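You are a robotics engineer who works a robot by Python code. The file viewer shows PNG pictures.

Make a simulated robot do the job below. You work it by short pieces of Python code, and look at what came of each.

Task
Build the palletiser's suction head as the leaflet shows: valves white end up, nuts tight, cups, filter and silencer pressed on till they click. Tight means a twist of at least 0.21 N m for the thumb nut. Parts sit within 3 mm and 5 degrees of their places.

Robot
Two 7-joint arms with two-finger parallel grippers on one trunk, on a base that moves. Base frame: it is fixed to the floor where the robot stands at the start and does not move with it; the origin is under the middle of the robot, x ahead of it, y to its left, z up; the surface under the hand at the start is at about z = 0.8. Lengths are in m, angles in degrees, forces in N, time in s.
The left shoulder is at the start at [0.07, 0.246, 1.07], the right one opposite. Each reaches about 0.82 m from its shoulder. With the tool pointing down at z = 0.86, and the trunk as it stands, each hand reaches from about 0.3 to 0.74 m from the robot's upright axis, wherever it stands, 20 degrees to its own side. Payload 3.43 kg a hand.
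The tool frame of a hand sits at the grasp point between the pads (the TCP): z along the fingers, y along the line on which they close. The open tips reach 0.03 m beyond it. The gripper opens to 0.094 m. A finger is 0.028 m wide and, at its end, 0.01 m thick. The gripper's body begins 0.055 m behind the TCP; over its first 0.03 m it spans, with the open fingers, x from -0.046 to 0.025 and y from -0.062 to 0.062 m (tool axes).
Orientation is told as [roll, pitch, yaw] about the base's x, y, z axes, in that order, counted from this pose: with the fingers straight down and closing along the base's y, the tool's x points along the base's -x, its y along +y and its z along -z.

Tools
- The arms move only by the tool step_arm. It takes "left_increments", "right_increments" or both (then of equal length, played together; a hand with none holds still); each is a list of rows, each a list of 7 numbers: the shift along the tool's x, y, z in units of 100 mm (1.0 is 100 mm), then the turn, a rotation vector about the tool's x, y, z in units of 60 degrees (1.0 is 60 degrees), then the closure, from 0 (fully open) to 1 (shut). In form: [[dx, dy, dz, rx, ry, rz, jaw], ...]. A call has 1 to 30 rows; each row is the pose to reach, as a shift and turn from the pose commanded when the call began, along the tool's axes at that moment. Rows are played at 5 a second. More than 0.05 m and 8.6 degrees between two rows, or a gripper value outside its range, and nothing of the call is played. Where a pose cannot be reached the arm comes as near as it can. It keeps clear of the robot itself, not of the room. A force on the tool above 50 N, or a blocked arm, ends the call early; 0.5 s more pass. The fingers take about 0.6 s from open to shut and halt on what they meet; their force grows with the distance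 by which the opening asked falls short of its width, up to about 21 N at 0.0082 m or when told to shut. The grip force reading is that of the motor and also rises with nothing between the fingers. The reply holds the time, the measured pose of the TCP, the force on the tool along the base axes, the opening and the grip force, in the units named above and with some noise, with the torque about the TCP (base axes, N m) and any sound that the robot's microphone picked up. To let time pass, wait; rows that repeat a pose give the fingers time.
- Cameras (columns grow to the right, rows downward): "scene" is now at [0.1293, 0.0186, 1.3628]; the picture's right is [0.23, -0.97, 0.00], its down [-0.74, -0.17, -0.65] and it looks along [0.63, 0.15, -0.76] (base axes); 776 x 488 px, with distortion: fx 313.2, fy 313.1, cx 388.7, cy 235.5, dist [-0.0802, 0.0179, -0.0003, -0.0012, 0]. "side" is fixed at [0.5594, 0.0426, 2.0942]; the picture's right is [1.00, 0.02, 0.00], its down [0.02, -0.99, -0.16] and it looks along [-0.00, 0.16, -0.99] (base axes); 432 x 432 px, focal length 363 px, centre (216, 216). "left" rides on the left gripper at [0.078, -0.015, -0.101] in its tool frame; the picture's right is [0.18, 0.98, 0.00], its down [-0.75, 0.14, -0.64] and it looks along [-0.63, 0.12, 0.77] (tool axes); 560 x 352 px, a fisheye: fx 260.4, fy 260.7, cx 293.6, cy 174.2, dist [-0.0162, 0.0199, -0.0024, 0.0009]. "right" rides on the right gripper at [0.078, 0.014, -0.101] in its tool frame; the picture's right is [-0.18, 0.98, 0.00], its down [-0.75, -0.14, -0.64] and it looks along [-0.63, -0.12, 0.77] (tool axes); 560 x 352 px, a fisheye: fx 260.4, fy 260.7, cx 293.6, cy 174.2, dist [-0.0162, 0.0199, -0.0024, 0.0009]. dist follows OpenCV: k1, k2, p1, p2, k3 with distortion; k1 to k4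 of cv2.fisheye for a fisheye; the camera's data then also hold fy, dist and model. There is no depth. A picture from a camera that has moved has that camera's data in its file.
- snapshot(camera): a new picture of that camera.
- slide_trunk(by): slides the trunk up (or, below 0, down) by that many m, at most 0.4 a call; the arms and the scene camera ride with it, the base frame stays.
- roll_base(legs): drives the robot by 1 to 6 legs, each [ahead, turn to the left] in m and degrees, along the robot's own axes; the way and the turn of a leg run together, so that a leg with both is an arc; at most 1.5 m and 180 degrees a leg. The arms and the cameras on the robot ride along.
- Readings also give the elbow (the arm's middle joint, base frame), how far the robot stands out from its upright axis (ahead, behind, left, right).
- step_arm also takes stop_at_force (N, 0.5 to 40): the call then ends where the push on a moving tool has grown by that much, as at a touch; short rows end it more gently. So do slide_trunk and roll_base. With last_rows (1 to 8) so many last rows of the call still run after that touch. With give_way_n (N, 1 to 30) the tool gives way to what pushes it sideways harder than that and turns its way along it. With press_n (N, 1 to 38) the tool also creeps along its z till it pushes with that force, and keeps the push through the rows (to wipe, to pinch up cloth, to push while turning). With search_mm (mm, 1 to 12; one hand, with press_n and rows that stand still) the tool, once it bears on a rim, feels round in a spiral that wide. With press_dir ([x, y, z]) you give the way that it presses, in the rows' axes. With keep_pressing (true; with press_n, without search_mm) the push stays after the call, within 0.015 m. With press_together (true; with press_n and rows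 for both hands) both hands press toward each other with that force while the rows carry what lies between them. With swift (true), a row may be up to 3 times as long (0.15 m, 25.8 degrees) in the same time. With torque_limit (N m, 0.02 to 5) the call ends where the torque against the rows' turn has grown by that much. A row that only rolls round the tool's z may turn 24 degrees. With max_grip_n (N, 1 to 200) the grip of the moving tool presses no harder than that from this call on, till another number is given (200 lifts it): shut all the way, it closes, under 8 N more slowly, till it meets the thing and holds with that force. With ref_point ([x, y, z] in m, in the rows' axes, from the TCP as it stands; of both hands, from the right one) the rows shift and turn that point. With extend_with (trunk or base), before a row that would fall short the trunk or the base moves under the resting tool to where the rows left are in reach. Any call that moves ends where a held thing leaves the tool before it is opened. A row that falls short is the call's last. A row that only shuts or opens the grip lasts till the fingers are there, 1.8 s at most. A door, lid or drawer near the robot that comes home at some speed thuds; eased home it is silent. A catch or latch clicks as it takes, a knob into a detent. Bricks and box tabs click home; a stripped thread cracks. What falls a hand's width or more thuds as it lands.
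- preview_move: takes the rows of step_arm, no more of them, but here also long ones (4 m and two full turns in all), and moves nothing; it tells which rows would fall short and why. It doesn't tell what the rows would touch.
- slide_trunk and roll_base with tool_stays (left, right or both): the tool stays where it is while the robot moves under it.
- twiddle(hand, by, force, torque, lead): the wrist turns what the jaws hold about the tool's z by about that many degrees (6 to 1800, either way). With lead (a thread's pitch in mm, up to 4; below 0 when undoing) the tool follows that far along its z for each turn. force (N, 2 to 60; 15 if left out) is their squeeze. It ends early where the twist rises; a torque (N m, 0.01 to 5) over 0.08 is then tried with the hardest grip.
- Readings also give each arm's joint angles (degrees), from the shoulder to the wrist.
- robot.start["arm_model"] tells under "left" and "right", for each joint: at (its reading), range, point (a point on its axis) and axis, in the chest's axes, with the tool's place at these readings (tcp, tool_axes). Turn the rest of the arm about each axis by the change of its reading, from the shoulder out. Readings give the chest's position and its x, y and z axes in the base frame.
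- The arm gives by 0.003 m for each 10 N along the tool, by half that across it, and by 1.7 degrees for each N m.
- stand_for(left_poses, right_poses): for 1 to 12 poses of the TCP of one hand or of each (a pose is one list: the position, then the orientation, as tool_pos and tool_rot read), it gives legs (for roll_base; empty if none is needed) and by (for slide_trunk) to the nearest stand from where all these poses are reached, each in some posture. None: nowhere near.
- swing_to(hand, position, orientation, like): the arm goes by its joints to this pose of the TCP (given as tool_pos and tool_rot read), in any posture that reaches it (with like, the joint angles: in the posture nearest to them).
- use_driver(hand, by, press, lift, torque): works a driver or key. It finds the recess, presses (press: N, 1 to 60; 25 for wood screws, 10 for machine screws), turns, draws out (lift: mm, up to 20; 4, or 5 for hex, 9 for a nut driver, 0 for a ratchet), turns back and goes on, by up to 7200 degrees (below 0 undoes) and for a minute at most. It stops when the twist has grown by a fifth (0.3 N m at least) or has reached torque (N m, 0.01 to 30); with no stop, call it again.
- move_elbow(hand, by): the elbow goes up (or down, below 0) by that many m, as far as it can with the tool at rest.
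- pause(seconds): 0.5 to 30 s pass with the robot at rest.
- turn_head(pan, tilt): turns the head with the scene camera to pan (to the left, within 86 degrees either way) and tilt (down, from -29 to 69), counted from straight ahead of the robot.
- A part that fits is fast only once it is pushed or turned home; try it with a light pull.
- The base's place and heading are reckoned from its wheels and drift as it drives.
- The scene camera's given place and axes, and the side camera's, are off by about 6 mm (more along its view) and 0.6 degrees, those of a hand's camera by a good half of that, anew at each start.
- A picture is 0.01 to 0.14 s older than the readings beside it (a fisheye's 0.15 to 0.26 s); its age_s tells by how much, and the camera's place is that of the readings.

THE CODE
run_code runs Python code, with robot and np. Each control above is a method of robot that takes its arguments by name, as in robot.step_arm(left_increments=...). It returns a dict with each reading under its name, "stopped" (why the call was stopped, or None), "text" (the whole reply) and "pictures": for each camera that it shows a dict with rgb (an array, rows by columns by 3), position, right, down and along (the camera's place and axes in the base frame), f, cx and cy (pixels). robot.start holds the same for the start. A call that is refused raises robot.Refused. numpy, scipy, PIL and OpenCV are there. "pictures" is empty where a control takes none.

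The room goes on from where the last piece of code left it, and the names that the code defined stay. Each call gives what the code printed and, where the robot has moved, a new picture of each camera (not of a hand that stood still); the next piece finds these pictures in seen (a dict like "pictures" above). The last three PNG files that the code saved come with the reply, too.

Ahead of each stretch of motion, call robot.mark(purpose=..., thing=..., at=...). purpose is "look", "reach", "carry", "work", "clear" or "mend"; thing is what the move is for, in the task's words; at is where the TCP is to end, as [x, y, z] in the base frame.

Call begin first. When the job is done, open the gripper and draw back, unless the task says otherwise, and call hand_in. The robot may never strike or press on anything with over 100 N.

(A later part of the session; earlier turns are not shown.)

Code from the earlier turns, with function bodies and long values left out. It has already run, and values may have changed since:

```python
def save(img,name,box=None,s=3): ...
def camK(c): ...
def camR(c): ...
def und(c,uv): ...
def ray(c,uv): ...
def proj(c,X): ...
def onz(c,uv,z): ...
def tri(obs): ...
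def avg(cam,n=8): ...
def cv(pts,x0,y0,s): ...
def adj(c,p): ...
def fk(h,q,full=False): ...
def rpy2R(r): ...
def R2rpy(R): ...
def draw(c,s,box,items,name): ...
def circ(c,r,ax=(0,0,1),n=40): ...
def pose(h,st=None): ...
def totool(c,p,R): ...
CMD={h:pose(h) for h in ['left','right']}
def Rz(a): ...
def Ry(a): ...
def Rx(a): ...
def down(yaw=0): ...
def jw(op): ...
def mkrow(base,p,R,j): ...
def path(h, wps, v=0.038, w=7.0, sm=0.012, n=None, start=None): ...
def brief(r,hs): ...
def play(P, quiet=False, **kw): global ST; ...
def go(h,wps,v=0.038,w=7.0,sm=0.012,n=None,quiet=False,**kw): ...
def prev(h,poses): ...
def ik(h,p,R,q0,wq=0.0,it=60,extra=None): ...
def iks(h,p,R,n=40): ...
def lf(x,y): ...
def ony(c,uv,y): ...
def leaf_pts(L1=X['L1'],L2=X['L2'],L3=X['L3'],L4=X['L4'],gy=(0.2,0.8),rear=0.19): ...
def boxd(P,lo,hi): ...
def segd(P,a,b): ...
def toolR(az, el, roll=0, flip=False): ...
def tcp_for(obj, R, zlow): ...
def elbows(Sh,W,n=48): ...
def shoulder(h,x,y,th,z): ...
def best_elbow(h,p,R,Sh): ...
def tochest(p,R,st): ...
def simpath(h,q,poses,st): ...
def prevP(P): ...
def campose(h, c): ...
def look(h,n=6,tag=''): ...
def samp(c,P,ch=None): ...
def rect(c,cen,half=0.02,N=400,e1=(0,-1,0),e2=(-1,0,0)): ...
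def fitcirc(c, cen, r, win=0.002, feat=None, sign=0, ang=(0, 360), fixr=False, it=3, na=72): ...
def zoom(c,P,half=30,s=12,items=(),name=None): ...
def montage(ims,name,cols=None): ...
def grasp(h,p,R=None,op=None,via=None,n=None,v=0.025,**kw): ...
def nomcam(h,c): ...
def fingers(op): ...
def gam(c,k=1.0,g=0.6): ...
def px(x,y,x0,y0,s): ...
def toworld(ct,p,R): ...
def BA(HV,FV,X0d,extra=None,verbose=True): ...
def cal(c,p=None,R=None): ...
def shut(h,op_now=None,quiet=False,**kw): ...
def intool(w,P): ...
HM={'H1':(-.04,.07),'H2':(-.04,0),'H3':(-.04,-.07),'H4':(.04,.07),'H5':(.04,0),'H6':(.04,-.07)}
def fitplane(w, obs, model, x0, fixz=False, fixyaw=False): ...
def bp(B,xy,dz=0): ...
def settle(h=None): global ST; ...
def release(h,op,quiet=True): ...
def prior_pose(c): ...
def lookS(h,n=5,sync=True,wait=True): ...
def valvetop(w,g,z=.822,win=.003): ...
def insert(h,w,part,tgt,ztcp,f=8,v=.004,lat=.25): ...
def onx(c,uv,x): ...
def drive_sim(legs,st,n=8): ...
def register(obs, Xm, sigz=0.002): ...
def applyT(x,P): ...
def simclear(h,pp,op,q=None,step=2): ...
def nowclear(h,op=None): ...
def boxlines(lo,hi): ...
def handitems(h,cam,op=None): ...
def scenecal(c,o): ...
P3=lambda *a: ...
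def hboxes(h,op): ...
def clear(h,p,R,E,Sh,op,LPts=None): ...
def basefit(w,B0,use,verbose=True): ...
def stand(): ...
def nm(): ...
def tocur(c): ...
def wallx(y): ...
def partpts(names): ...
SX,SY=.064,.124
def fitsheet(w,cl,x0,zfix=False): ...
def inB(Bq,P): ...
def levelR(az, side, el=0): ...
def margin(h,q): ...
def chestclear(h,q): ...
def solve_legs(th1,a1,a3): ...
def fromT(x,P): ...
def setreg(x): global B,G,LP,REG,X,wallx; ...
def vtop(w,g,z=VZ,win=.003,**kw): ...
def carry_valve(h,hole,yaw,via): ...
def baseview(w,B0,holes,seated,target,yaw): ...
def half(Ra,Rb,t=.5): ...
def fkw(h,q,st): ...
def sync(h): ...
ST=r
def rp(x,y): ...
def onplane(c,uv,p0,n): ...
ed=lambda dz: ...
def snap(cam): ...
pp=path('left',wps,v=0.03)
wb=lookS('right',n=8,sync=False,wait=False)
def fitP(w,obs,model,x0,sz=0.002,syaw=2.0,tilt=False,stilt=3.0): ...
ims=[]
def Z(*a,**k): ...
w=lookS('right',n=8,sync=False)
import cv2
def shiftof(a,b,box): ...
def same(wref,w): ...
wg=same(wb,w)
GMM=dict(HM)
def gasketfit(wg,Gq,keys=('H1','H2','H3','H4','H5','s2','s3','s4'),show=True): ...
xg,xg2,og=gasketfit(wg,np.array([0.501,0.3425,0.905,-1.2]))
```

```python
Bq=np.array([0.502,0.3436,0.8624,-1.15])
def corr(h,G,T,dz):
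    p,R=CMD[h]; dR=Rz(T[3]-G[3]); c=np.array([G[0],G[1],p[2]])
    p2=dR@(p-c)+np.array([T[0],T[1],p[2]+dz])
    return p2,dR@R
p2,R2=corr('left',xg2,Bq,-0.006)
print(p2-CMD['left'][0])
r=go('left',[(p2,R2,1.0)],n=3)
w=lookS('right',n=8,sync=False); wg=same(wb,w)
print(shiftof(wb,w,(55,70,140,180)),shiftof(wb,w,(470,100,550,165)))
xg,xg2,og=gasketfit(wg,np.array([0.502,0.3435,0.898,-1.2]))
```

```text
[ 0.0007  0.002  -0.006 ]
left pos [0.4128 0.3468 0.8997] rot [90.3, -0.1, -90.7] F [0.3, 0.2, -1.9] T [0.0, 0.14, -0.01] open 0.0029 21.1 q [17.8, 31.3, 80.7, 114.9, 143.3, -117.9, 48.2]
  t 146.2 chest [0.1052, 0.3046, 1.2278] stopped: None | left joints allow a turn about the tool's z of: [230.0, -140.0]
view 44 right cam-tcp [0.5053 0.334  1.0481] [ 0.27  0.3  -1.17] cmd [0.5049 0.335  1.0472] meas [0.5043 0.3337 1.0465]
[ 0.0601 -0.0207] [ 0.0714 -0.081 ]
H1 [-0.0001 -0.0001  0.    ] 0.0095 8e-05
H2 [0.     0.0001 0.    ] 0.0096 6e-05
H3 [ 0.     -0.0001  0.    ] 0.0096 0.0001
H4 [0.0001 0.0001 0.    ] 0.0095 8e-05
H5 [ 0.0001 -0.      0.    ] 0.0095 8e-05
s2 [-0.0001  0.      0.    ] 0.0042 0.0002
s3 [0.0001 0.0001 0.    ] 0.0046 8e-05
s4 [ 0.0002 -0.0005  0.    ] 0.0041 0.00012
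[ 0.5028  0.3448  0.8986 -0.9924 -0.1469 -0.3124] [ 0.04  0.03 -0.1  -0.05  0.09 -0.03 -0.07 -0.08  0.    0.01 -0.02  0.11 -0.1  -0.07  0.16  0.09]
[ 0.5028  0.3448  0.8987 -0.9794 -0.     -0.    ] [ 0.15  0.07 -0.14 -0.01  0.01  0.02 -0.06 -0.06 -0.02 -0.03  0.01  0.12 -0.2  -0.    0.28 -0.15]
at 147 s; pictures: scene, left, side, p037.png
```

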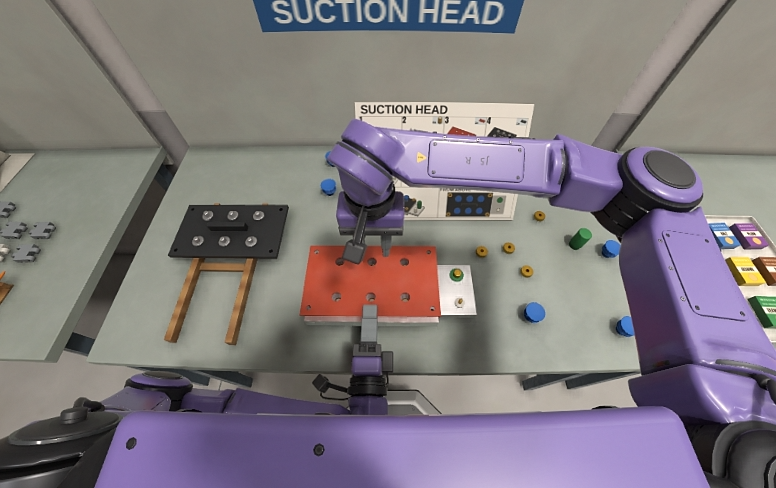

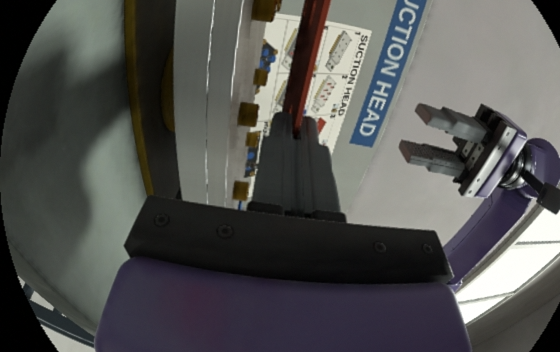

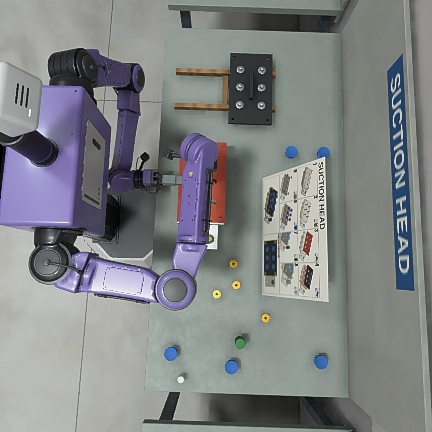

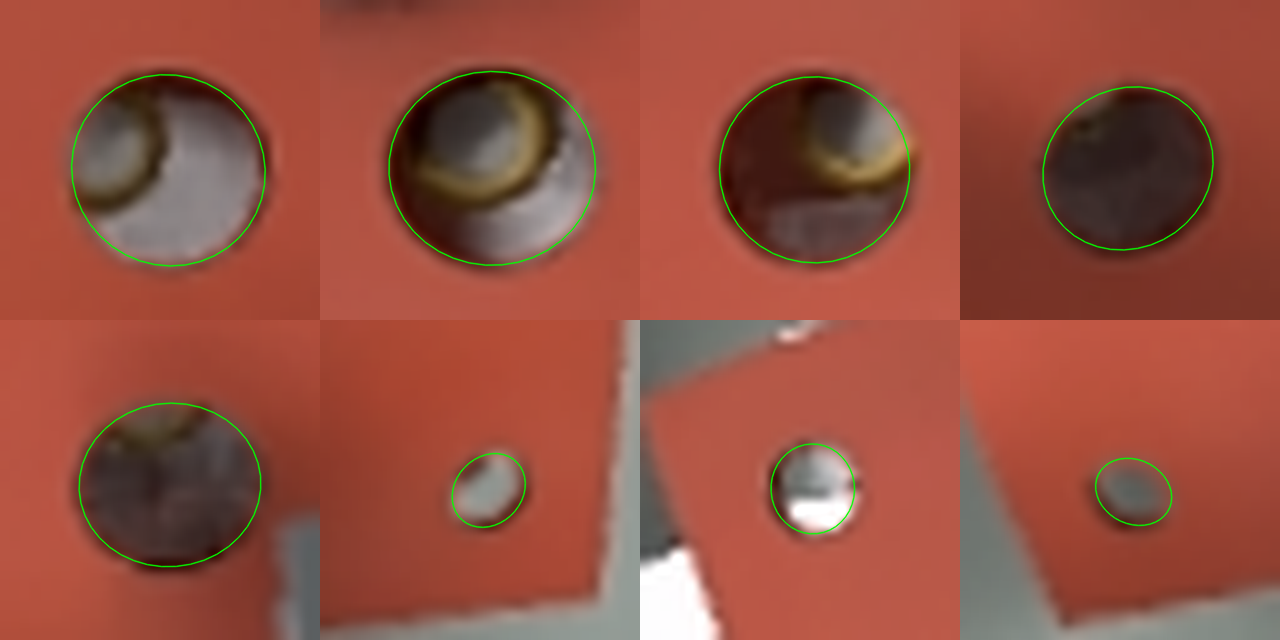

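```python
p2,R2=corr('left',xg2,Bq,-0.002)
p0=CMD['left'][0]
p2[:2]=p0[:2]+(p2[:2]-p0[:2])*0.8
p3=p2.copy(); p3[2]=p0[2]-0.0195
print(p0,p2,p3)
r=go('left',[(p2,R2,1.0),(p2-[0,0,0.006],R2,1.0),(p3,R2,1.0)],v=0.002,sm=0.001,stop_at_force=3)
w=lookS('right',n=8,sync=False); wg=same(wb,w)
xg,xg2,og=gasketfit(wg,np.array([0.502,0.3435,0.879,-1.2]),keys=('H1','H2','H3','H4','H5'),show=False)
save(w['rgb'],nm(),(120,0,460,180),4)
```

```text
[0.4122 0.3479 0.9   ] [0.4115 0.3472 0.898 ] [0.4115 0.3472 0.8805]
left pos [0.4127 0.3457 0.8805] rot [90.3, -0.2, -90.9] F [0.0, 0.1, -0.7] T [-0.07, 0.11, -0.05] open 0.0029 21.0 q [16.8, 30.3, 80.8, 110.8, 142.2, -117.0, 50.6]
  t 149.5 chest [0.1052, 0.3046, 1.2278] stopped: None | left joints allow a turn about the tool's z of: [230.0, -130.0]
view 45 right cam-tcp [0.5053 0.334  1.0481] [ 0.27  0.3  -1.17] cmd [0.5049 0.335  1.0472] meas [0.5043 0.3336 1.0465]
H1 [-0.     -0.0001  0.    ] 0.0096 5e-05
H2 [-0.0001  0.      0.    ] 0.0097 8e-05
H3 [-0.      0.0001  0.    ] 0.0097 4e-05
H4 [0.0002 0.0001 0.    ] 0.0094 0.00015
H5 [0.0001 0.     0.    ] 0.0095 0.00015
[ 0.5024  0.3442  0.8793 -0.9667 -0.0081 -0.5013] [ 0.03 -0.03 -0.01  0.06  0.02 -0.03 -0.01 -0.03 -0.02  0.04]
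[ 0.5024  0.3442  0.8794 -0.9739  0.     -0.    ] [ 0.15  0.02  0.    0.11 -0.07  0.03 -0.07 -0.11 -0.03 -0.06]
at 150 s; pictures: scene, left, side, p038.png
```

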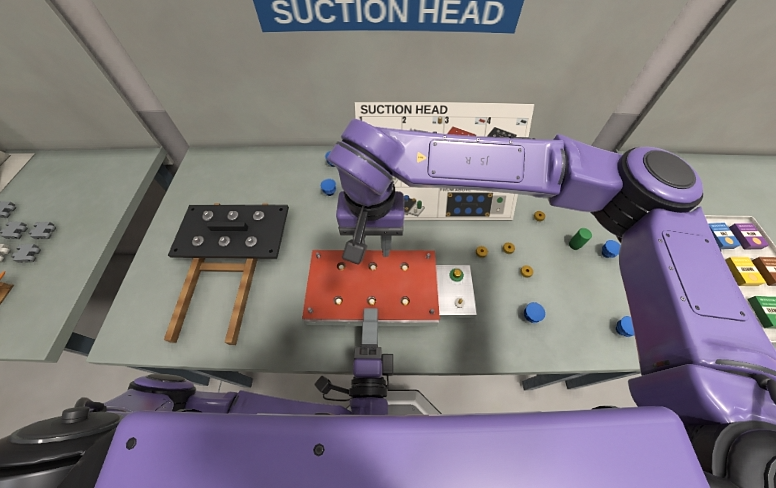

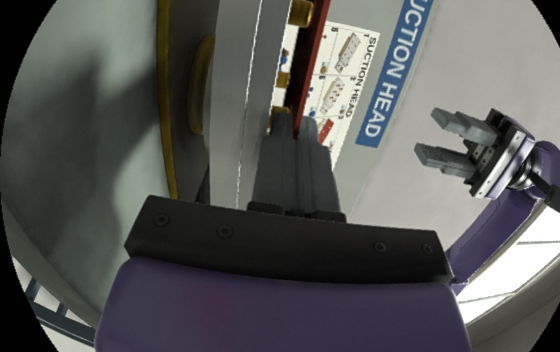

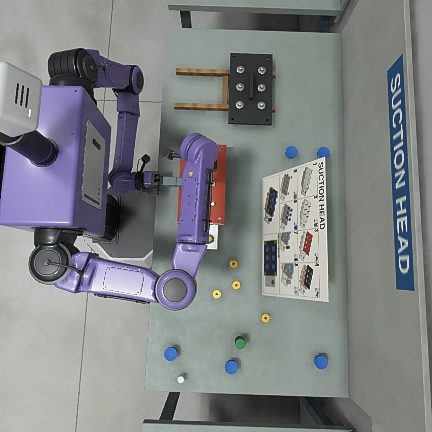

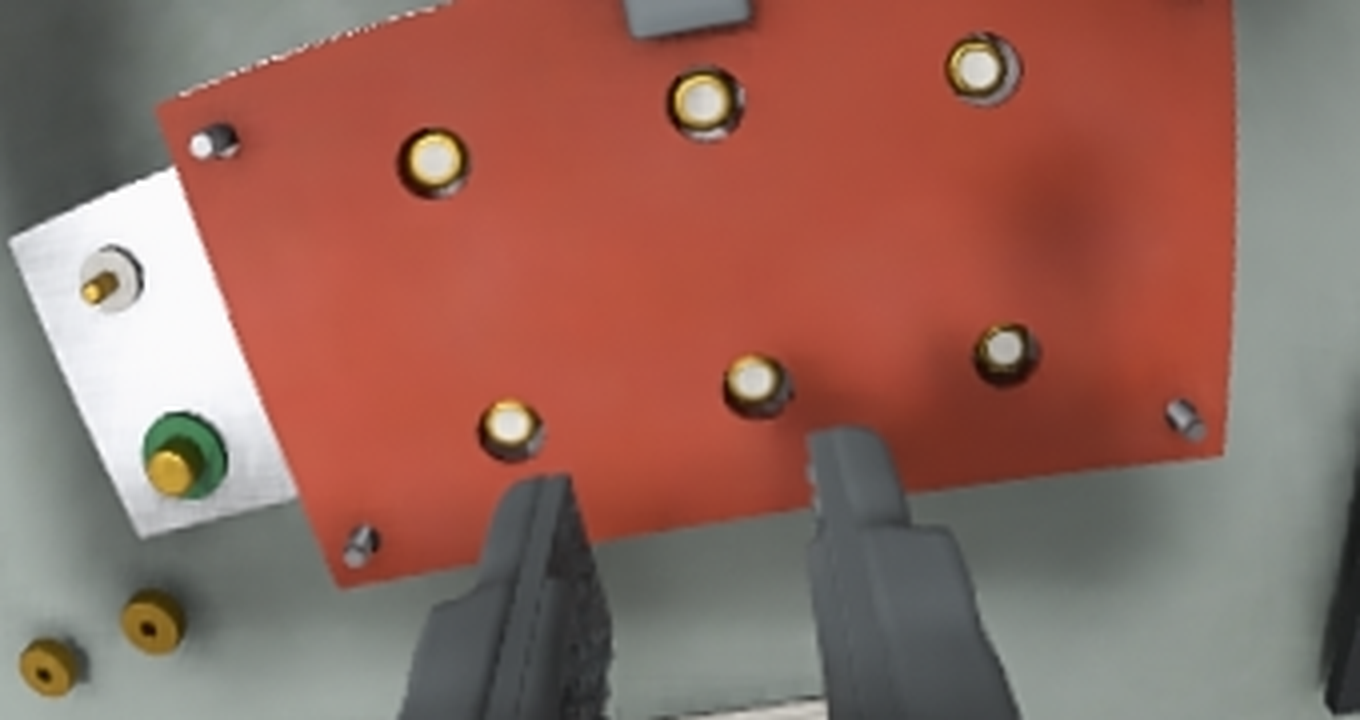

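```python
p,R=CMD['left']
pb=p-0.04*R[:,2]
robot.mark(purpose='clear',thing='gasket',at=[float(v) for v in pb])
j=jw(0.0085)
rows=[(p,R,j),(p,R,j)]+path('left',[(pb,R,j)],v=0.007,start=(p,R,j)) if False else None
r=release('left',0.0085); brief(r,['left'])
r=go('left',[(pb,R,j)],v=0.008)
w=lookS('right',n=8,sync=False); wg=same(wb,w)
xg,xg2,og=gasketfit(wg,np.array([0.502,0.3435,0.8655,-1.2]),keys=('H1','H2','H3','H4','H5','H6'),show=True)
save(w['rgb'],nm(),(120,0,460,180),4)
```

```text
left pos [0.4126 0.3458 0.8804] rot [90.2, 0.3, -91.0] F [0.5, 0.0, -0.9] T [-0.02, 0.03, -0.01] open 0.0078 0.6 q [16.9, 30.3, 80.8, 110.9, 142.3, -117.0, 50.2]
  t 150.8 chest [0.1051, 0.3045, 1.2277] stopped: None | left joints allow a turn about the tool's z of: [230.0, -130.0]
left pos [0.3728 0.3482 0.8783] rot [90.3, 0.4, -90.8] F [0.8, 0.5, -1.1] T [0.0, 0.01, -0.03] open 0.0076 0.0 q [12.0, 30.3, 79.3, 111.3, 138.9, -120.6, 51.3]
  t 152.6 chest [0.1049, 0.3046, 1.2278] stopped: None | left joints allow a turn about the tool's z of: [240.0, -130.0]
view 46 right cam-tcp [0.5051 0.334  1.0482] [ 0.27  0.3  -1.17] cmd [0.5049 0.335  1.0472] meas [0.5041 0.3336 1.0466]
H1 [-0.0002 -0.0002  0.    ] 0.0098 6e-05
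H2 [-0.      0.0002  0.    ] 0.0099 8e-05
H3 [0.0002 0.0001 0.    ] 0.0102 0.00015
H4 [-0.0003 -0.      0.    ] 0.0099 4e-05
H5 [-0.0003 -0.0001  0.    ] 0.0099 6e-05
H6 [-0.0004  0.0001  0.    ] 0.0099 7e-05
[ 0.5011  0.3445  0.8666 -1.1409  0.0275  0.1009] [ 0.05  0.07 -0.16  0.03 -0.05 -0.2  -0.09 -0.01  0.12  0.01  0.13  0.09]
[ 0.5011  0.3445  0.8665 -1.1451  0.      0.    ] [ 0.03  0.07 -0.16  0.02 -0.03 -0.21 -0.09 -0.01  0.13  0.02  0.12  0.11]
at 153 s; pictures: scene, left, side, p039.png, p040.png
```

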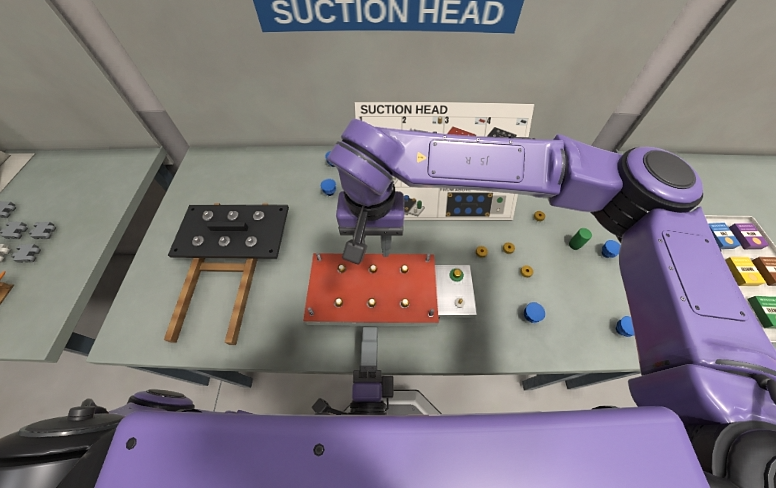

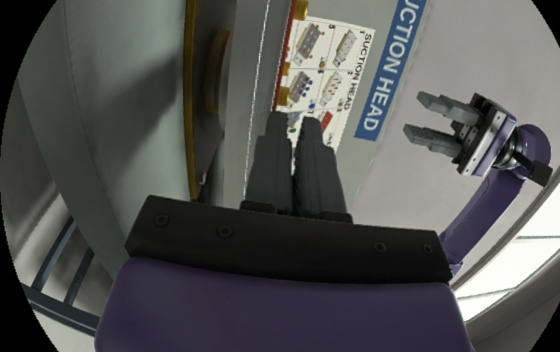

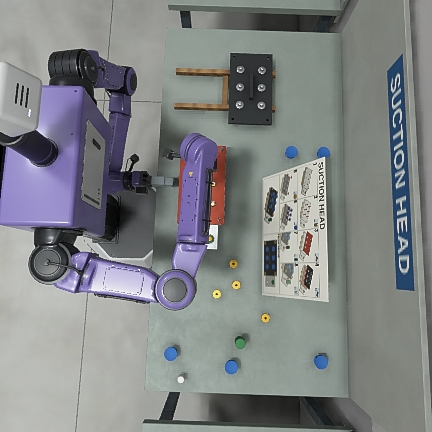

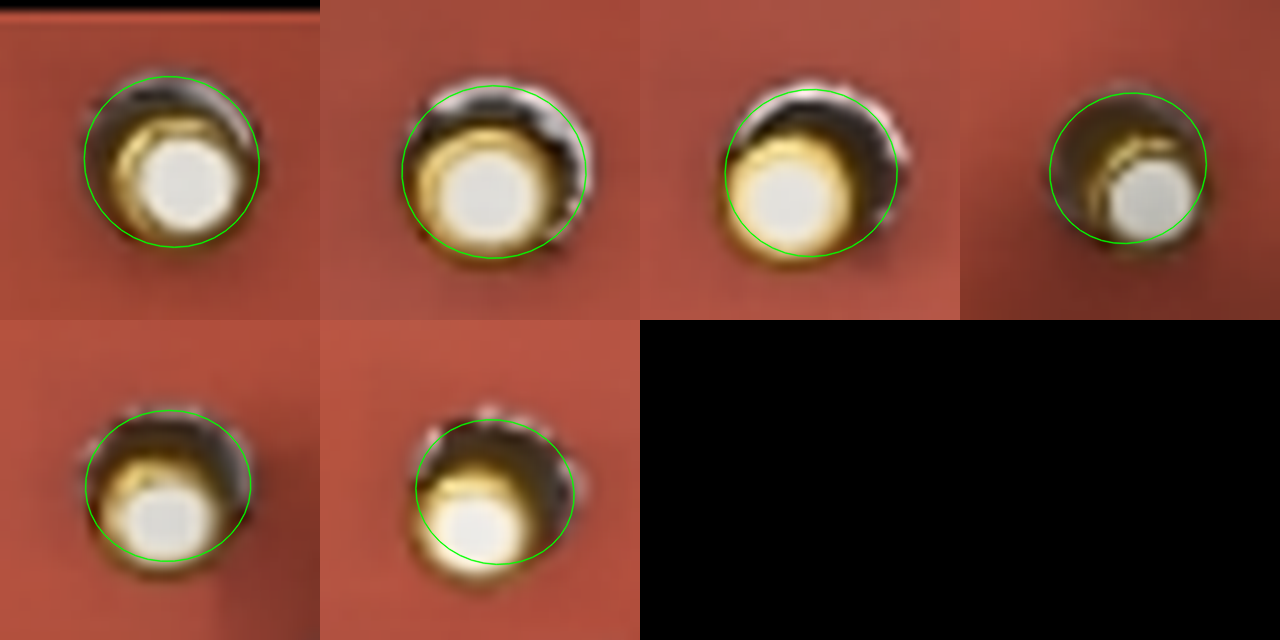

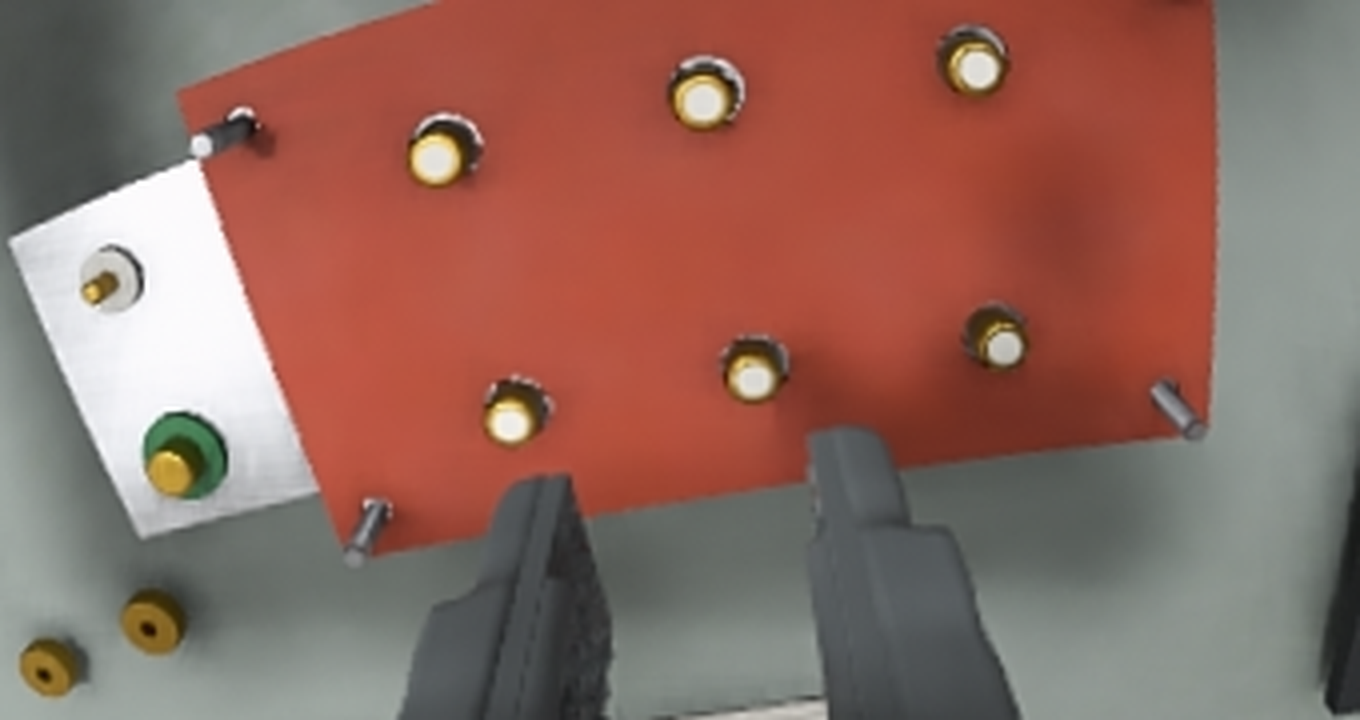

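```python
sc=avg('scene',8); sd=avg('side',8)
print(sc.keys())
wr=wg
save(gam(wr['rgb'],0.6) if 'gam' in globals() else wr['rgb'],nm(),(440,80,560,190),10)
save(gam(sc['rgb'],0.6),nm(),(160,195,300,270),10)
save(gam(sd['rgb'],0.6),nm(),(220,45,285,132),10)
```

```text
dict_keys(['position', 'right', 'down', 'along', 'f', 'cx', 'cy', 'fy', 'dist', 'model', 'age_s', 'rgb'])
Traceback (most recent call last):
  File "code95", line 4, in <module>
    save(gam(wr['rgb'],0.6) if 'gam' in globals() else wr['rgb'],nm(),(440,80,560,190),10)
         ~~~^^^^^^^^^^^^^^^
  File "code20", line 12, in gam
    c=dict(c);c['rgb']=np.clip(255*(np.clip(c['rgb'],0,255)*k/255)**g,0,255);return c
ValueError: dictionary update sequence element #0 has length 560; 2 is required
at 153 s; pictures: none, as the robot has not moved
```

```python
def G_(img,g=0.6,k=1.0): return np.clip(255*(np.clip(np.asarray(img,float)*k,0,255)/255)**g,0,255)
save(G_(wr['rgb']),nm(),(440,80,560,190),10)
save(G_(sc['rgb']),nm(),(160,195,300,270),10)
save(G_(sd['rgb']),nm(),(220,45,285,132),10)
```

```text
at 153 s; pictures: p041.png, p042.png, p043.png
```

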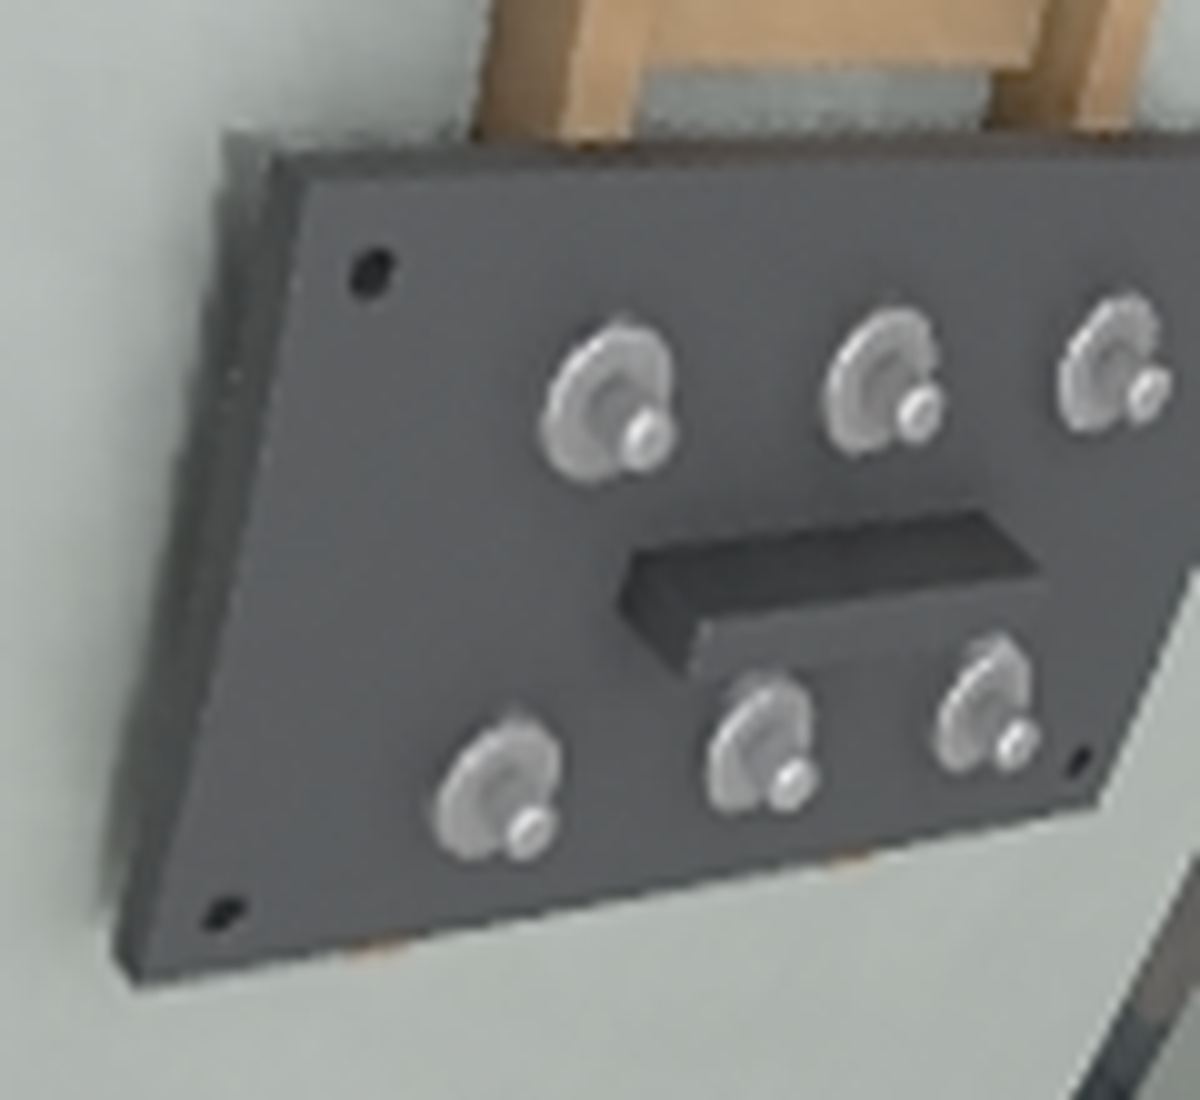

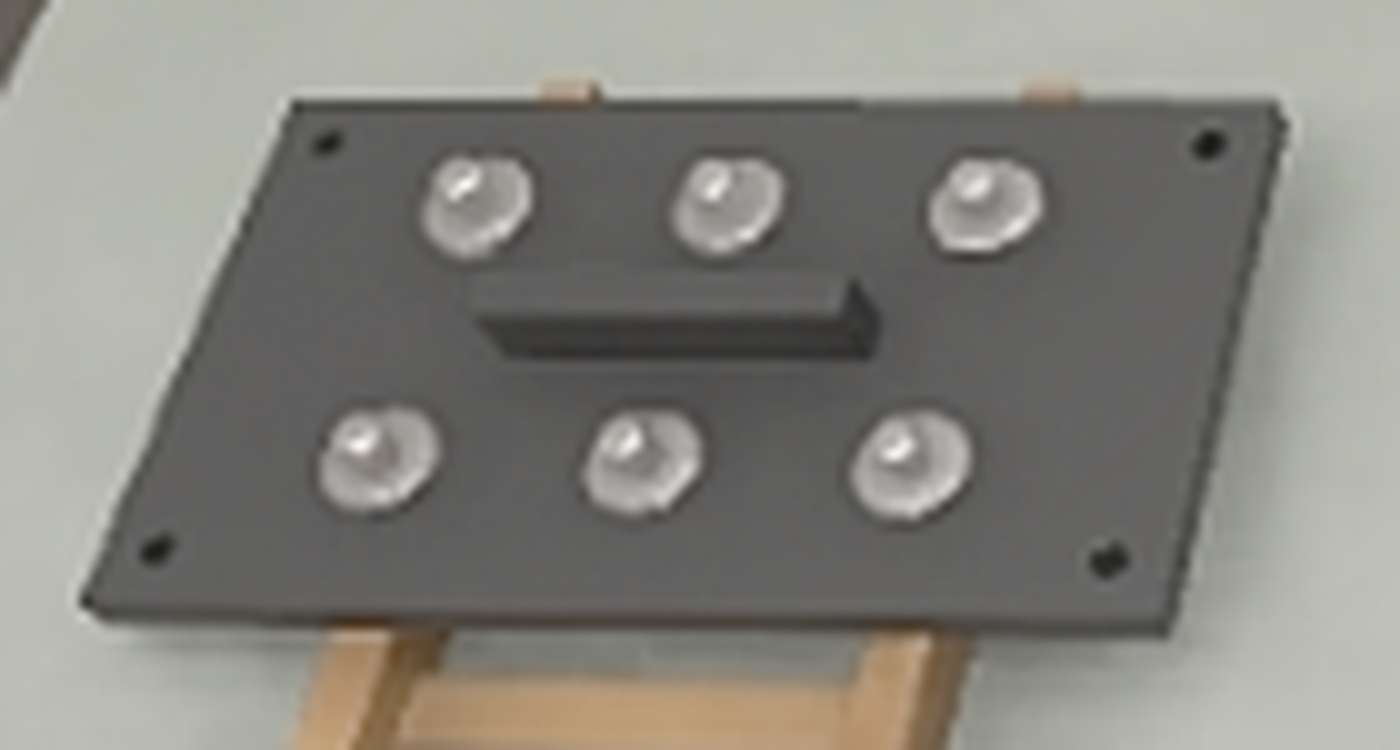

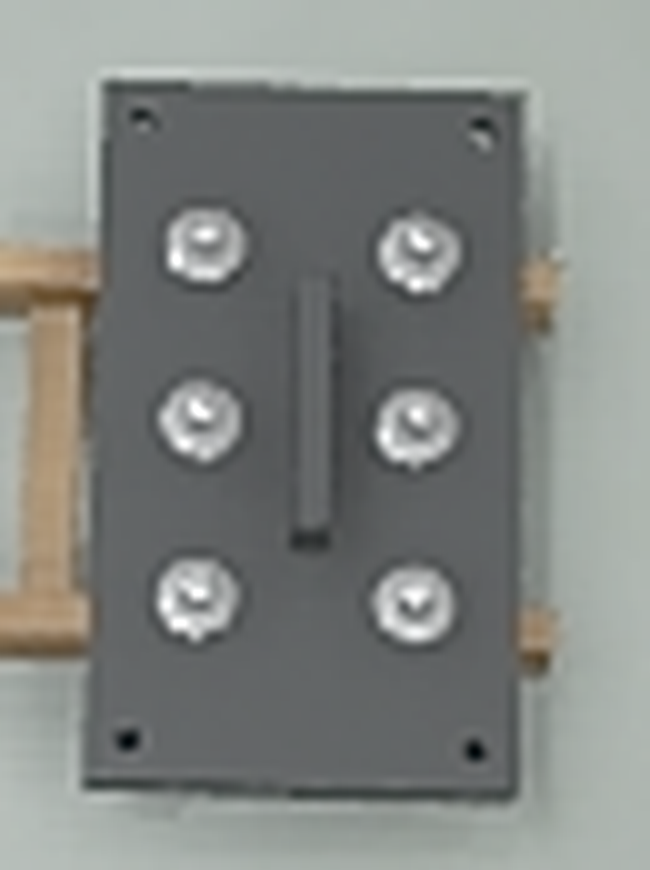

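```python
PMOD={'s1':(-SX,SY),'s2':(SX,SY),'s3':(-SX,-SY),'s4':(SX,-SY),'c1':(-.08,.14),'c2':(.08,.14),'c3':(-.08,-.14),'c4':(.08,-.14)}
oR={k:px(*v,440,80,10) for k,v in {'s3':(372,273),'s4':(224,914),'s2':(1078,762),'c3':(303,182),'c4':(138,990),'c2':(1100,806)}.items()}
oS={k:px(*v,160,195,10) for k,v in {'s1':(155,550),'s2':(327,143),'s3':(1108,560),'s4':(1208,145),'c1':(80,600),'c2':(292,100),'c4':(1278,100)}.items()}
xr,res=fitP(wr,oR,PMOD,[0.675,0.72,0.835,-1],sz=0.02); print(np.round(xr,4),res.ravel())
xs,res=fitP(sc,oS,PMOD,[0.675,0.72,0.835,-1],sz=0.02); print(np.round(xs,4),res.ravel())
# handle, in plate coords, right cam
def inP(x,P): return Rz(-x[3])@(np.array(P)-x[:3])
for nme,uv in {'hb_nr':(635,551),'hb_fr':(617,603),'hb_nl':(980,510)}.items():
    print(nme,np.round(inP(xr,onz(wr,px(*uv,440,80,10),xr[2])),4))
for hz in (0.02,0.025,0.03):
  for nme,uv in {'ht_nr':(703,622),'ht_fr':(685,675),'ht_nl':(1043,570)}.items():
    print(hz,nme,np.round(inP(xr,onz(wr,px(*uv,440,80,10),xr[2]+hz)),4))
for hz in (0.02,0.025,0.03):
  for nme,uv in {'b3':(648,438),'b2':(920,412),'b1':(1149,393),'b6':(532,830),'b5':(794,783),'b4':(1018,744)}.items():
    print(hz,nme,np.round(inP(xr,onz(wr,px(*uv,440,80,10),xr[2]+hz)),4))
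```

```text
[ 0.6738  0.7203  0.8363 -1.0017  0.     -0.    ] [ 0.04 -0.01 -0.07 -0.09  0.28 -0.5   0.45  0.15 -0.49  0.22 -0.32  0.06]
[ 0.6705  0.7155  0.8384 -1.0757  0.      0.    ] [ 0.41 -0.11  0.04  0.03 -0.01  0.12 -0.07  0.04 -0.29  0.34  0.06 -0.3  -0.13 -0.17]
Traceback (most recent call last):
  File "code97", line 9, in <module>
    print(nme,np.round(inP(xr,onz(wr,px(*uv,440,80,10),xr[2])),4))
                       ~~~^^^^^^^^^^^^^^^^^^^^^^^^^^^^^^^^^^^^
  File "code97", line 7, in inP
    def inP(x,P): return Rz(-x[3])@(np.array(P)-x[:3])
                         ~~~~~~~~~^^~~~~~~~~~~~~~~~~~~
ValueError: matmul: Input operand 1 has a mismatch in its core dimension 0, with gufunc signature (n?,k),(k,m?)->(n?,m?) (size 1 is different from 3)
at 153 s; pictures: none, as the robot has not moved
```

```python
def inP(x,P): return Rz(-x[3])@(np.ravel(P)-x[:3])
for nme,uv in {'hb_nr':(635,551),'hb_fr':(617,603),'hb_nl':(980,510)}.items():
    print(nme,np.round(inP(xr,onz(wr,px(*uv,440,80,10),xr[2])),4))
for hz in (0.02,0.025,0.03):
  for nme,uv in {'ht_nr':(703,622),'ht_fr':(685,675),'ht_nl':(1043,570)}.items():
    print(hz,nme,np.round(inP(xr,onz(wr,px(*uv,440,80,10),xr[2]+hz)),4))
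for hz in (0.02,0.025):
  for nme,uv in {'b3':(648,438),'b2':(920,412),'b1':(1149,393),'b6':(532,830),'b5':(794,783),'b4':(1018,744)}.items():
    print(hz,nme,np.round(inP(xr,onz(wr,px(*uv,440,80,10),xr[2]+hz)),4))
for hz in (0.004,0.006,0.008):
  for nme,uv in {'f3':(610,402),'f6':(500,788)}.items():
    print(hz,nme,np.round(inP(xr,onz(wr,px(*uv,440,80,10),xr[2]+hz)),4))
print(np.round(inP(xr,onz(wr,px(275,155,440,80,10),xr[2]-0.01)),4),np.round(inP(xr,onz(wr,px(275,155,440,80,10),xr[2]-0.012)),4))
```

```text
hb_nr [-0.0052 -0.0475  0.    ]
hb_fr [ 0.0057 -0.0482  0.    ]
hb_nl [-0.0051  0.051   0.    ]
0.02 ht_nr [-0.0036 -0.0458  0.02  ]
0.02 ht_fr [ 0.0075 -0.0459  0.02  ]
0.02 ht_nl [-0.0048  0.0509  0.02  ]
0.025 ht_nr [-0.0077 -0.0515  0.025 ]
0.025 ht_fr [ 0.0032 -0.0516  0.025 ]
0.025 ht_nl [-0.0088  0.0435  0.025 ]
0.03 ht_nr [-0.0117 -0.0572  0.03  ]
0.03 ht_fr [-0.001  -0.0573  0.03  ]
0.03 ht_nl [-0.0129  0.0361  0.03  ]
0.02 b3 [-0.0422 -0.0733  0.02  ]
0.02 b2 [-0.0422 -0.0041  0.02  ]
0.02 b1 [-0.042   0.0656  0.02  ]
0.02 b6 [ 0.0374 -0.0726  0.02  ]
0.02 b5 [ 0.0372 -0.0035  0.02  ]
0.02 b4 [0.0377 0.066  0.02  ]
0.025 b3 [-0.0456 -0.0785  0.025 ]
0.025 b2 [-0.0456 -0.0106  0.025 ]
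0.025 b1 [-0.0454  0.058   0.025 ]
0.025 b6 [ 0.0327 -0.0778  0.025 ]
0.025 b5 [ 0.0325 -0.01    0.025 ]
0.025 b4 [0.0329 0.0584 0.025 ]
0.004 f3 [-0.0391 -0.0683  0.004 ]
0.004 f6 [ 0.0411 -0.0681  0.004 ]
0.006 f3 [-0.0404 -0.0703  0.006 ]
0.006 f6 [ 0.0392 -0.0701  0.006 ]
0.008 f3 [-0.0417 -0.0723  0.008 ]
0.008 f6 [ 0.0374 -0.0721  0.008 ]
[-0.08   -0.1397 -0.01  ] [-0.079  -0.1382 -0.012 ]
at 153 s; pictures: none, as the robot has not moved
```

```python
def Rp(a): return Rz(-1.05)@Ry(a)@Rz(1.05)@levelR(-1.05,1)
print(np.round(Rp(90),3),np.round(down(-91.05),3))
RP=down(-91.05)
poses=[(np.array([0.375,0.42,0.92]),Rp(10)),(np.array([0.46,0.58,0.97]),Rp(45)),(np.array([0.62,0.70,0.97]),Rp(80)),(np.array([0.674,0.72,0.93]),RP),(np.array([0.674,0.72,0.869]),RP),(np.array([0.674,0.72,0.95]),RP),(np.array([0.502,0.344,0.95]),RP),(np.array([0.502,0.344,0.909]),RP)]
prev('left',poses)
print(ST.keys())
print(robot.start['arm_model']['left'])
```

```text
[[ 0.018  1.     0.   ]
 [ 1.    -0.018  0.   ]
 [ 0.     0.    -1.   ]] [[ 0.018  1.     0.   ]
 [ 1.    -0.018  0.   ]
 [ 0.     0.    -1.   ]]
left hand would fall short: row 2, 3, 4, 5, 6, 7, 8 (row 2: joint 4 at its end (1 is at the shoulder); short by 0.14 m and 26.0 degrees; the last pose is in reach with the trunk moved by -0.45 m; with extend_with the robot looks for a place from which the rows are in reach)
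dict_keys(['stopped', 'text', 'clock', 'left_tool_pos', 'left_tool_rot', 'left_ft_force', 'left_mean force', 'left_ft_torque', 'left_opening', 'left_gripper_force', 'left_joint angles', 'left_elbow', 'right_tool_pos', 'right_tool_rot', 'right_ft_force', 'right_mean force', 'right_ft_torque', 'right_opening', 'right_gripper_force', 'right_joint angles', 'right_elbow', 'trunk travel left (down, up)', 'robot x, y, heading', 'stands out', 'chest position', 'chest axes', 'head pan, tilt', 'pictures'])
{'at': [168.42, -5.94, -34.32, 85.1, 45.59, -107.37, 0.83], 'range': [[-66.0, 170.0], [-23.0, 147.0], [-147.0, 147.0], [2.0, 144.0], [-164.0, 164.0], [-164.0, 164.0], [-172.0, 172.0]], 'point': [[0.0699, 0.177, 0.0001], [0.0699, 0.2462, 0.0001], [0.0872, 0.2372, 0.0847], [0.152, 0.2328, 0.279], [0.2451, 0.2872, 0.3054], [0.435, 0.4123, 0.2998], [0.4351, 0.4123, 0.2448]], 'axis': [[0.0, -1.0, -0.0001], [-0.9797, 0.0, 0.2006], [-0.1995, 0.1035, -0.9744], [-0.5352, 0.8215, 0.1968], [-0.8349, -0.5499, 0.0249], [-0.0136, -0.8663, 0.4994], [-0.0012, -0.0008, 1.0]], 'slides': [False, False, False, False, False, False, False], 'tcp': [0.4352, 0.4124, 0.1098], 'tool_axes': [[-1.0, 0.0006, -0.0012], [0.0006, 1.0, 0.0008], [0.0012, 0.0008, -1.0]]}
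at 153 s; pictures: scene, side
```

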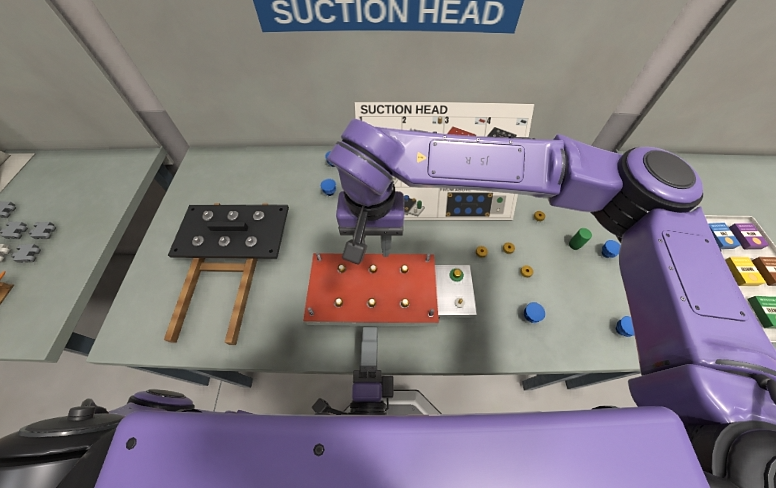

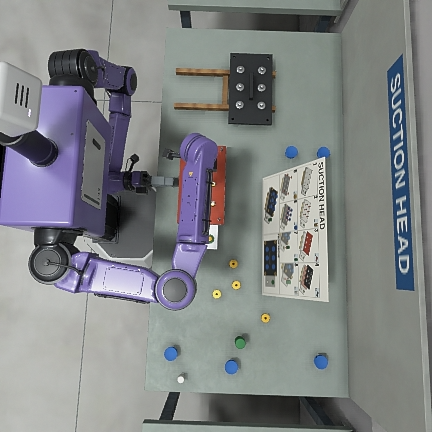

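```python
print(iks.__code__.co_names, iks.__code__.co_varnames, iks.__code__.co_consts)
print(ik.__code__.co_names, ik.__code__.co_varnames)
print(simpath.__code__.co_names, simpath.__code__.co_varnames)
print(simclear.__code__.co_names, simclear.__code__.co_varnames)
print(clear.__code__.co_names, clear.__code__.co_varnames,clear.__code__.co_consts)
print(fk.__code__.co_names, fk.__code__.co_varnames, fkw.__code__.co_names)
print(stand())
qL=np.array(ST['left_joint angles']);qR=np.array(ST['right_joint angles']);print(qL,qR)
print(fkw('left',qL,stand()))
print(ST['trunk travel left (down, up)'],ST['left_elbow'],ST['right_elbow'])
pc,Rc=tochest(np.array([0.674,0.72,0.869]),RP,stand())
S=iks('left',pc,Rc)
print(type(S),len(S)); print(S[:3])
```

```text
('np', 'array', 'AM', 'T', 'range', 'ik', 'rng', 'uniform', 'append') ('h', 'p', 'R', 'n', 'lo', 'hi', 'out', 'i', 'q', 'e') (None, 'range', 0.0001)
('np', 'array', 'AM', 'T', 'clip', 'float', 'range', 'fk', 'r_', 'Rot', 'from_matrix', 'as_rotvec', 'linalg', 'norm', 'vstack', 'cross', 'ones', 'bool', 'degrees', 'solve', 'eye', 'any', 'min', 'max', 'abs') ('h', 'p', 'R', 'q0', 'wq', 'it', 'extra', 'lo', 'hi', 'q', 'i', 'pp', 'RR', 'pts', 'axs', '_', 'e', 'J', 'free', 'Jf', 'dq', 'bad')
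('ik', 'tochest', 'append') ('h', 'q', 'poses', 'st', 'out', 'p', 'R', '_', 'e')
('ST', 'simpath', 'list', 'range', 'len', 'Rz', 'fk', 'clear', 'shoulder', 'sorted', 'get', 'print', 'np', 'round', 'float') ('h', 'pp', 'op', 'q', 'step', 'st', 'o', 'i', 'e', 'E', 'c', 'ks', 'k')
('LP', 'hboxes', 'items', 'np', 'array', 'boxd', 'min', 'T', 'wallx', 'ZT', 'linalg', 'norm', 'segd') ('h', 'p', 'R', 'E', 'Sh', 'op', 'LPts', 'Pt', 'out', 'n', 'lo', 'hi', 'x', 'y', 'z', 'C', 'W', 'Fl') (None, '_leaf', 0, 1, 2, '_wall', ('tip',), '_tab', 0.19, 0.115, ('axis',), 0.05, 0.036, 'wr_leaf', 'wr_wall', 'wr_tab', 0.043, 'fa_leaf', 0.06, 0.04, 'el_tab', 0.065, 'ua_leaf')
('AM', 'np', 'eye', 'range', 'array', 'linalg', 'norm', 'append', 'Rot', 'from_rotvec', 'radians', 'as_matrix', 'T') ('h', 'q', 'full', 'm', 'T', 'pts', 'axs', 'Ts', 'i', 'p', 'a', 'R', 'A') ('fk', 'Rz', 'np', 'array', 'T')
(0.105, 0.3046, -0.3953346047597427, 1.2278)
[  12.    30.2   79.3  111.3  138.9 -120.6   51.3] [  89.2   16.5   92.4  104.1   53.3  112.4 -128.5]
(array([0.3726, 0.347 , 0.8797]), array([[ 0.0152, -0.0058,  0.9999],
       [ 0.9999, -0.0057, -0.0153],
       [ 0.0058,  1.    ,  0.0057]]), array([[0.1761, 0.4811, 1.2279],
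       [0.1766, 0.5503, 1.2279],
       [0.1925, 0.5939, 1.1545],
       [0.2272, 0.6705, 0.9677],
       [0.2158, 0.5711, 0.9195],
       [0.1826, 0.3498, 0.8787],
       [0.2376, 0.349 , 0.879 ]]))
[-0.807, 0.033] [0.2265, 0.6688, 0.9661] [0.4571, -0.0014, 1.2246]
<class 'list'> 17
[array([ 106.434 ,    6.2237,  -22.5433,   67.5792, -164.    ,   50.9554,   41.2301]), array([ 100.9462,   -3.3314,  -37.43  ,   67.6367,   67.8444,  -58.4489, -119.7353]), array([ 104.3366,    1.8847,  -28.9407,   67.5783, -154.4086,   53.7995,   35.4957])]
at 153 s; pictures: none, as the robot has not moved
```

```python
def sols(h,p,R,st=None,n=80):
    st=st or stand()
    pc,Rc=tochest(np.array(p),R,st)
    S=iks(h,pc,Rc,n)
    return S
np.set_printoptions(suppress=True,linewidth=200)
for yaw in (-91,89):
    print('yaw',yaw)
    S=sols('left',[0.674,0.72,0.93],down(yaw),n=150)
    out=[]
    for q in S:
        pp_=[(np.array([0.674,0.72,z]),down(yaw)) for z in (0.9,0.869,0.9,0.95)]+[(np.array([0.674,0.72,0.95])+(np.array([0.502,0.344,0.95])-np.array([0.674,0.72,0.95]))*t,down(yaw)) for t in np.linspace(0,1,10)]+[(np.array([0.502,0.344,0.909]),down(yaw))]
        o=simpath('left',q,pp_,stand())
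        out.append((np.abs(q-qL).max(),q,o))
    out.sort(key=lambda t:t[0])
    for d,q,o in out[:10]:
        print(round(d),np.round(q),'elb',np.round(fkw('left',q,stand())[2][3],2),'->',np.round(o[-1][0]),max(x[1] for x in o)<1e-3, round(min(margin('left',x[0]) for x in o)))
```

```text
yaw -91
Traceback (most recent call last):
  File "code101", line 13, in <module>
    o=simpath('left',q,pp_,stand())
  File "code13", line 13, in simpath
    for p,R,_ in poses:
        ^^^^^
ValueError: not enough values to unpack (expected 3, got 2)
at 153 s; pictures: none, as the robot has not moved
```

```python
for yaw in (-91,89):
    print('yaw',yaw)
    S=sols('left',[0.674,0.72,0.93],down(yaw),n=150)
    out=[]
    for q in S:
        pp_=[(np.array([0.674,0.72,z]),down(yaw),0) for z in (0.9,0.869,0.9,0.95)]+[(np.array([0.674,0.72,0.95])+(np.array([0.502,0.344,0.95])-np.array([0.674,0.72,0.95]))*t,down(yaw),0) for t in np.linspace(0,1,10)]+[(np.array([0.502,0.344,0.909]),down(yaw),0)]
        o=simpath('left',q,pp_,stand())
        out.append((np.abs(q-qL).max(),q,o))
    out.sort(key=lambda t:t[0])
    for d,q,o in out[:14]:
        print(round(d),np.round(q),'elb',np.round(fkw('left',q,stand())[2][3],2),'->',np.round(o[-1][0]),max(x[1] for x in o)<1e-3, round(min(margin('left',x[0]) for x in o)))
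```

```text
yaw -91
142 [120.  25.   0.  73.  -3. -53. -86.] elb [0.42 0.67 1.33] -> [136. -23.  23. 110.   5. -25. -51.] True 0
145 [120.  26.   2.  73.  -6. -54. -84.] elb [0.42 0.68 1.33] -> [136. -22.  23. 110.   1. -25. -48.] True 1
148 [120.  28.   4.  73.  -9. -54. -82.] elb [0.41 0.68 1.33] -> [135. -20.  24. 110.  -3. -25. -44.] True 3
165 [118.  37.  16.  73. -26. -60. -72.] elb [0.4  0.72 1.31] -> [131. -11.  28. 110. -29. -29. -23.] True 12
166 [ 113.   -0.  -31.   73.   54.  -58. -115.] elb [0.45 0.56 1.32] -> [137. -23.  23. 110.   6. -25. -52.] True 0
169 [117.  39.  20.  73. -30. -61. -69.] elb [0.4  0.73 1.31] -> [129.  -8.  30. 110. -36. -32. -17.] True 15
169 [ 110.   -4.  -37.   73.   63.  -62. -118.] elb [0.46 0.55 1.31] -> [137. -23.  23. 110.   6. -25. -52.] True 0
172 [ 106.   -9.  -45.   73.   76.  -67. -120.] elb [0.46 0.52 1.29] -> [137. -23.  23. 110.   6. -25. -52.] True 0
172 [ 106.   -9.  -46.   73.   77.  -67. -120.] elb [0.46 0.52 1.29] -> [137. -23.  23. 110.   6. -25. -52.] True 0
172 [  97.  -16.  -60.   73.   96.  -78. -121.] elb [0.46 0.49 1.25] -> [137. -23.  23. 110.   6. -25. -52.] True 0
172 [ 103.  -12.  -51.   73.   85.  -71. -121.] elb [0.46 0.51 1.27] -> [137. -23.  23. 110.   6. -25. -52.] True 0
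172 [ 101.  -14.  -54.   73.   89.  -74. -121.] elb [0.46 0.5  1.26] -> [137. -23.  23. 110.   6. -25. -52.] True 0
173 [119.  18.  -8.  73. 164.  52.  58.] elb [0.43 0.64 1.34] -> [135. -20.  24. 110. 164.  25. 123.] True 0
173 [120.  19.  -7.  73. 161.  52.  59.] elb [0.43 0.65 1.34] -> [135. -20.  24. 110. 164.  25. 123.] True 0
yaw 89
104 [116.   5. -24.  73.  42. -55.  70.] elb [0.45 0.58 1.33] -> [137. -23.  23. 110.   6. -25. 128.] True 0
104 [116.   6. -23.  73.  40. -55.  71.] elb [0.45 0.59 1.33] -> [137. -23.  23. 110.   6. -25. 128.] True 0
109 [114.   1. -29.  73.  51. -57.  66.] elb [0.45 0.57 1.32] -> [137. -23.  23. 110.   6. -25. 128.] True 0
110 [113.  -0. -31.  73.  54. -58.  65.] elb [0.45 0.56 1.32] -> [137. -23.  23. 110.   6. -25. 128.] True 0
111 [113.  -1. -32.  73.  55. -59.  65.] elb [0.45 0.56 1.32] -> [137. -23.  23. 110.   6. -25. 128.] True 0
116 [110.  -4. -37.  73.  64. -62.  62.] elb [0.46 0.54 1.31] -> [137. -23.  23. 110.   6. -25. 128.] True 0
121 [108.  -7. -42.  73.  71. -65.  61.] elb [0.46 0.53 1.3 ] -> [137. -23.  23. 110.   6. -25. 128.] True 0
124 [119.  17. -10.  73.  15. -52.  83.] elb [0.43 0.64 1.34] -> [137. -23.  23. 110.   6. -25. 128.] True 0
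126 [105. -10. -46.  73.  78. -68.  60.] elb [0.46 0.52 1.28] -> [137. -23.  23. 110.   6. -25. 128.] True 0
127 [104. -11. -48.  73.  80. -69.  59.] elb [0.46 0.52 1.28] -> [137. -23.  23. 110.   6. -25. 128.] True 0
127 [119.  18.  -8.  73.  11. -52.  85.] elb [0.43 0.64 1.34] -> [137. -23.  23. 110.   6. -25. 128.] True 0
133 [101. -13. -54.  73.  88. -73.  59.] elb [0.46 0.51 1.27] -> [137. -23.  23. 110.   6. -25. 128.] True 0
136 [ 99. -15. -57.  73.  92. -75.  59.] elb [0.46 0.5  1.26] -> [137. -23.  23. 110.   6. -25. 128.] True 0
144 [120.  26.   1.  73.  -5. -53.  95.] elb [0.42 0.67 1.33] -> [136. -22.  23. 110.   3. -25. 131.] True 1
at 153 s; pictures: none, as the robot has not moved
```

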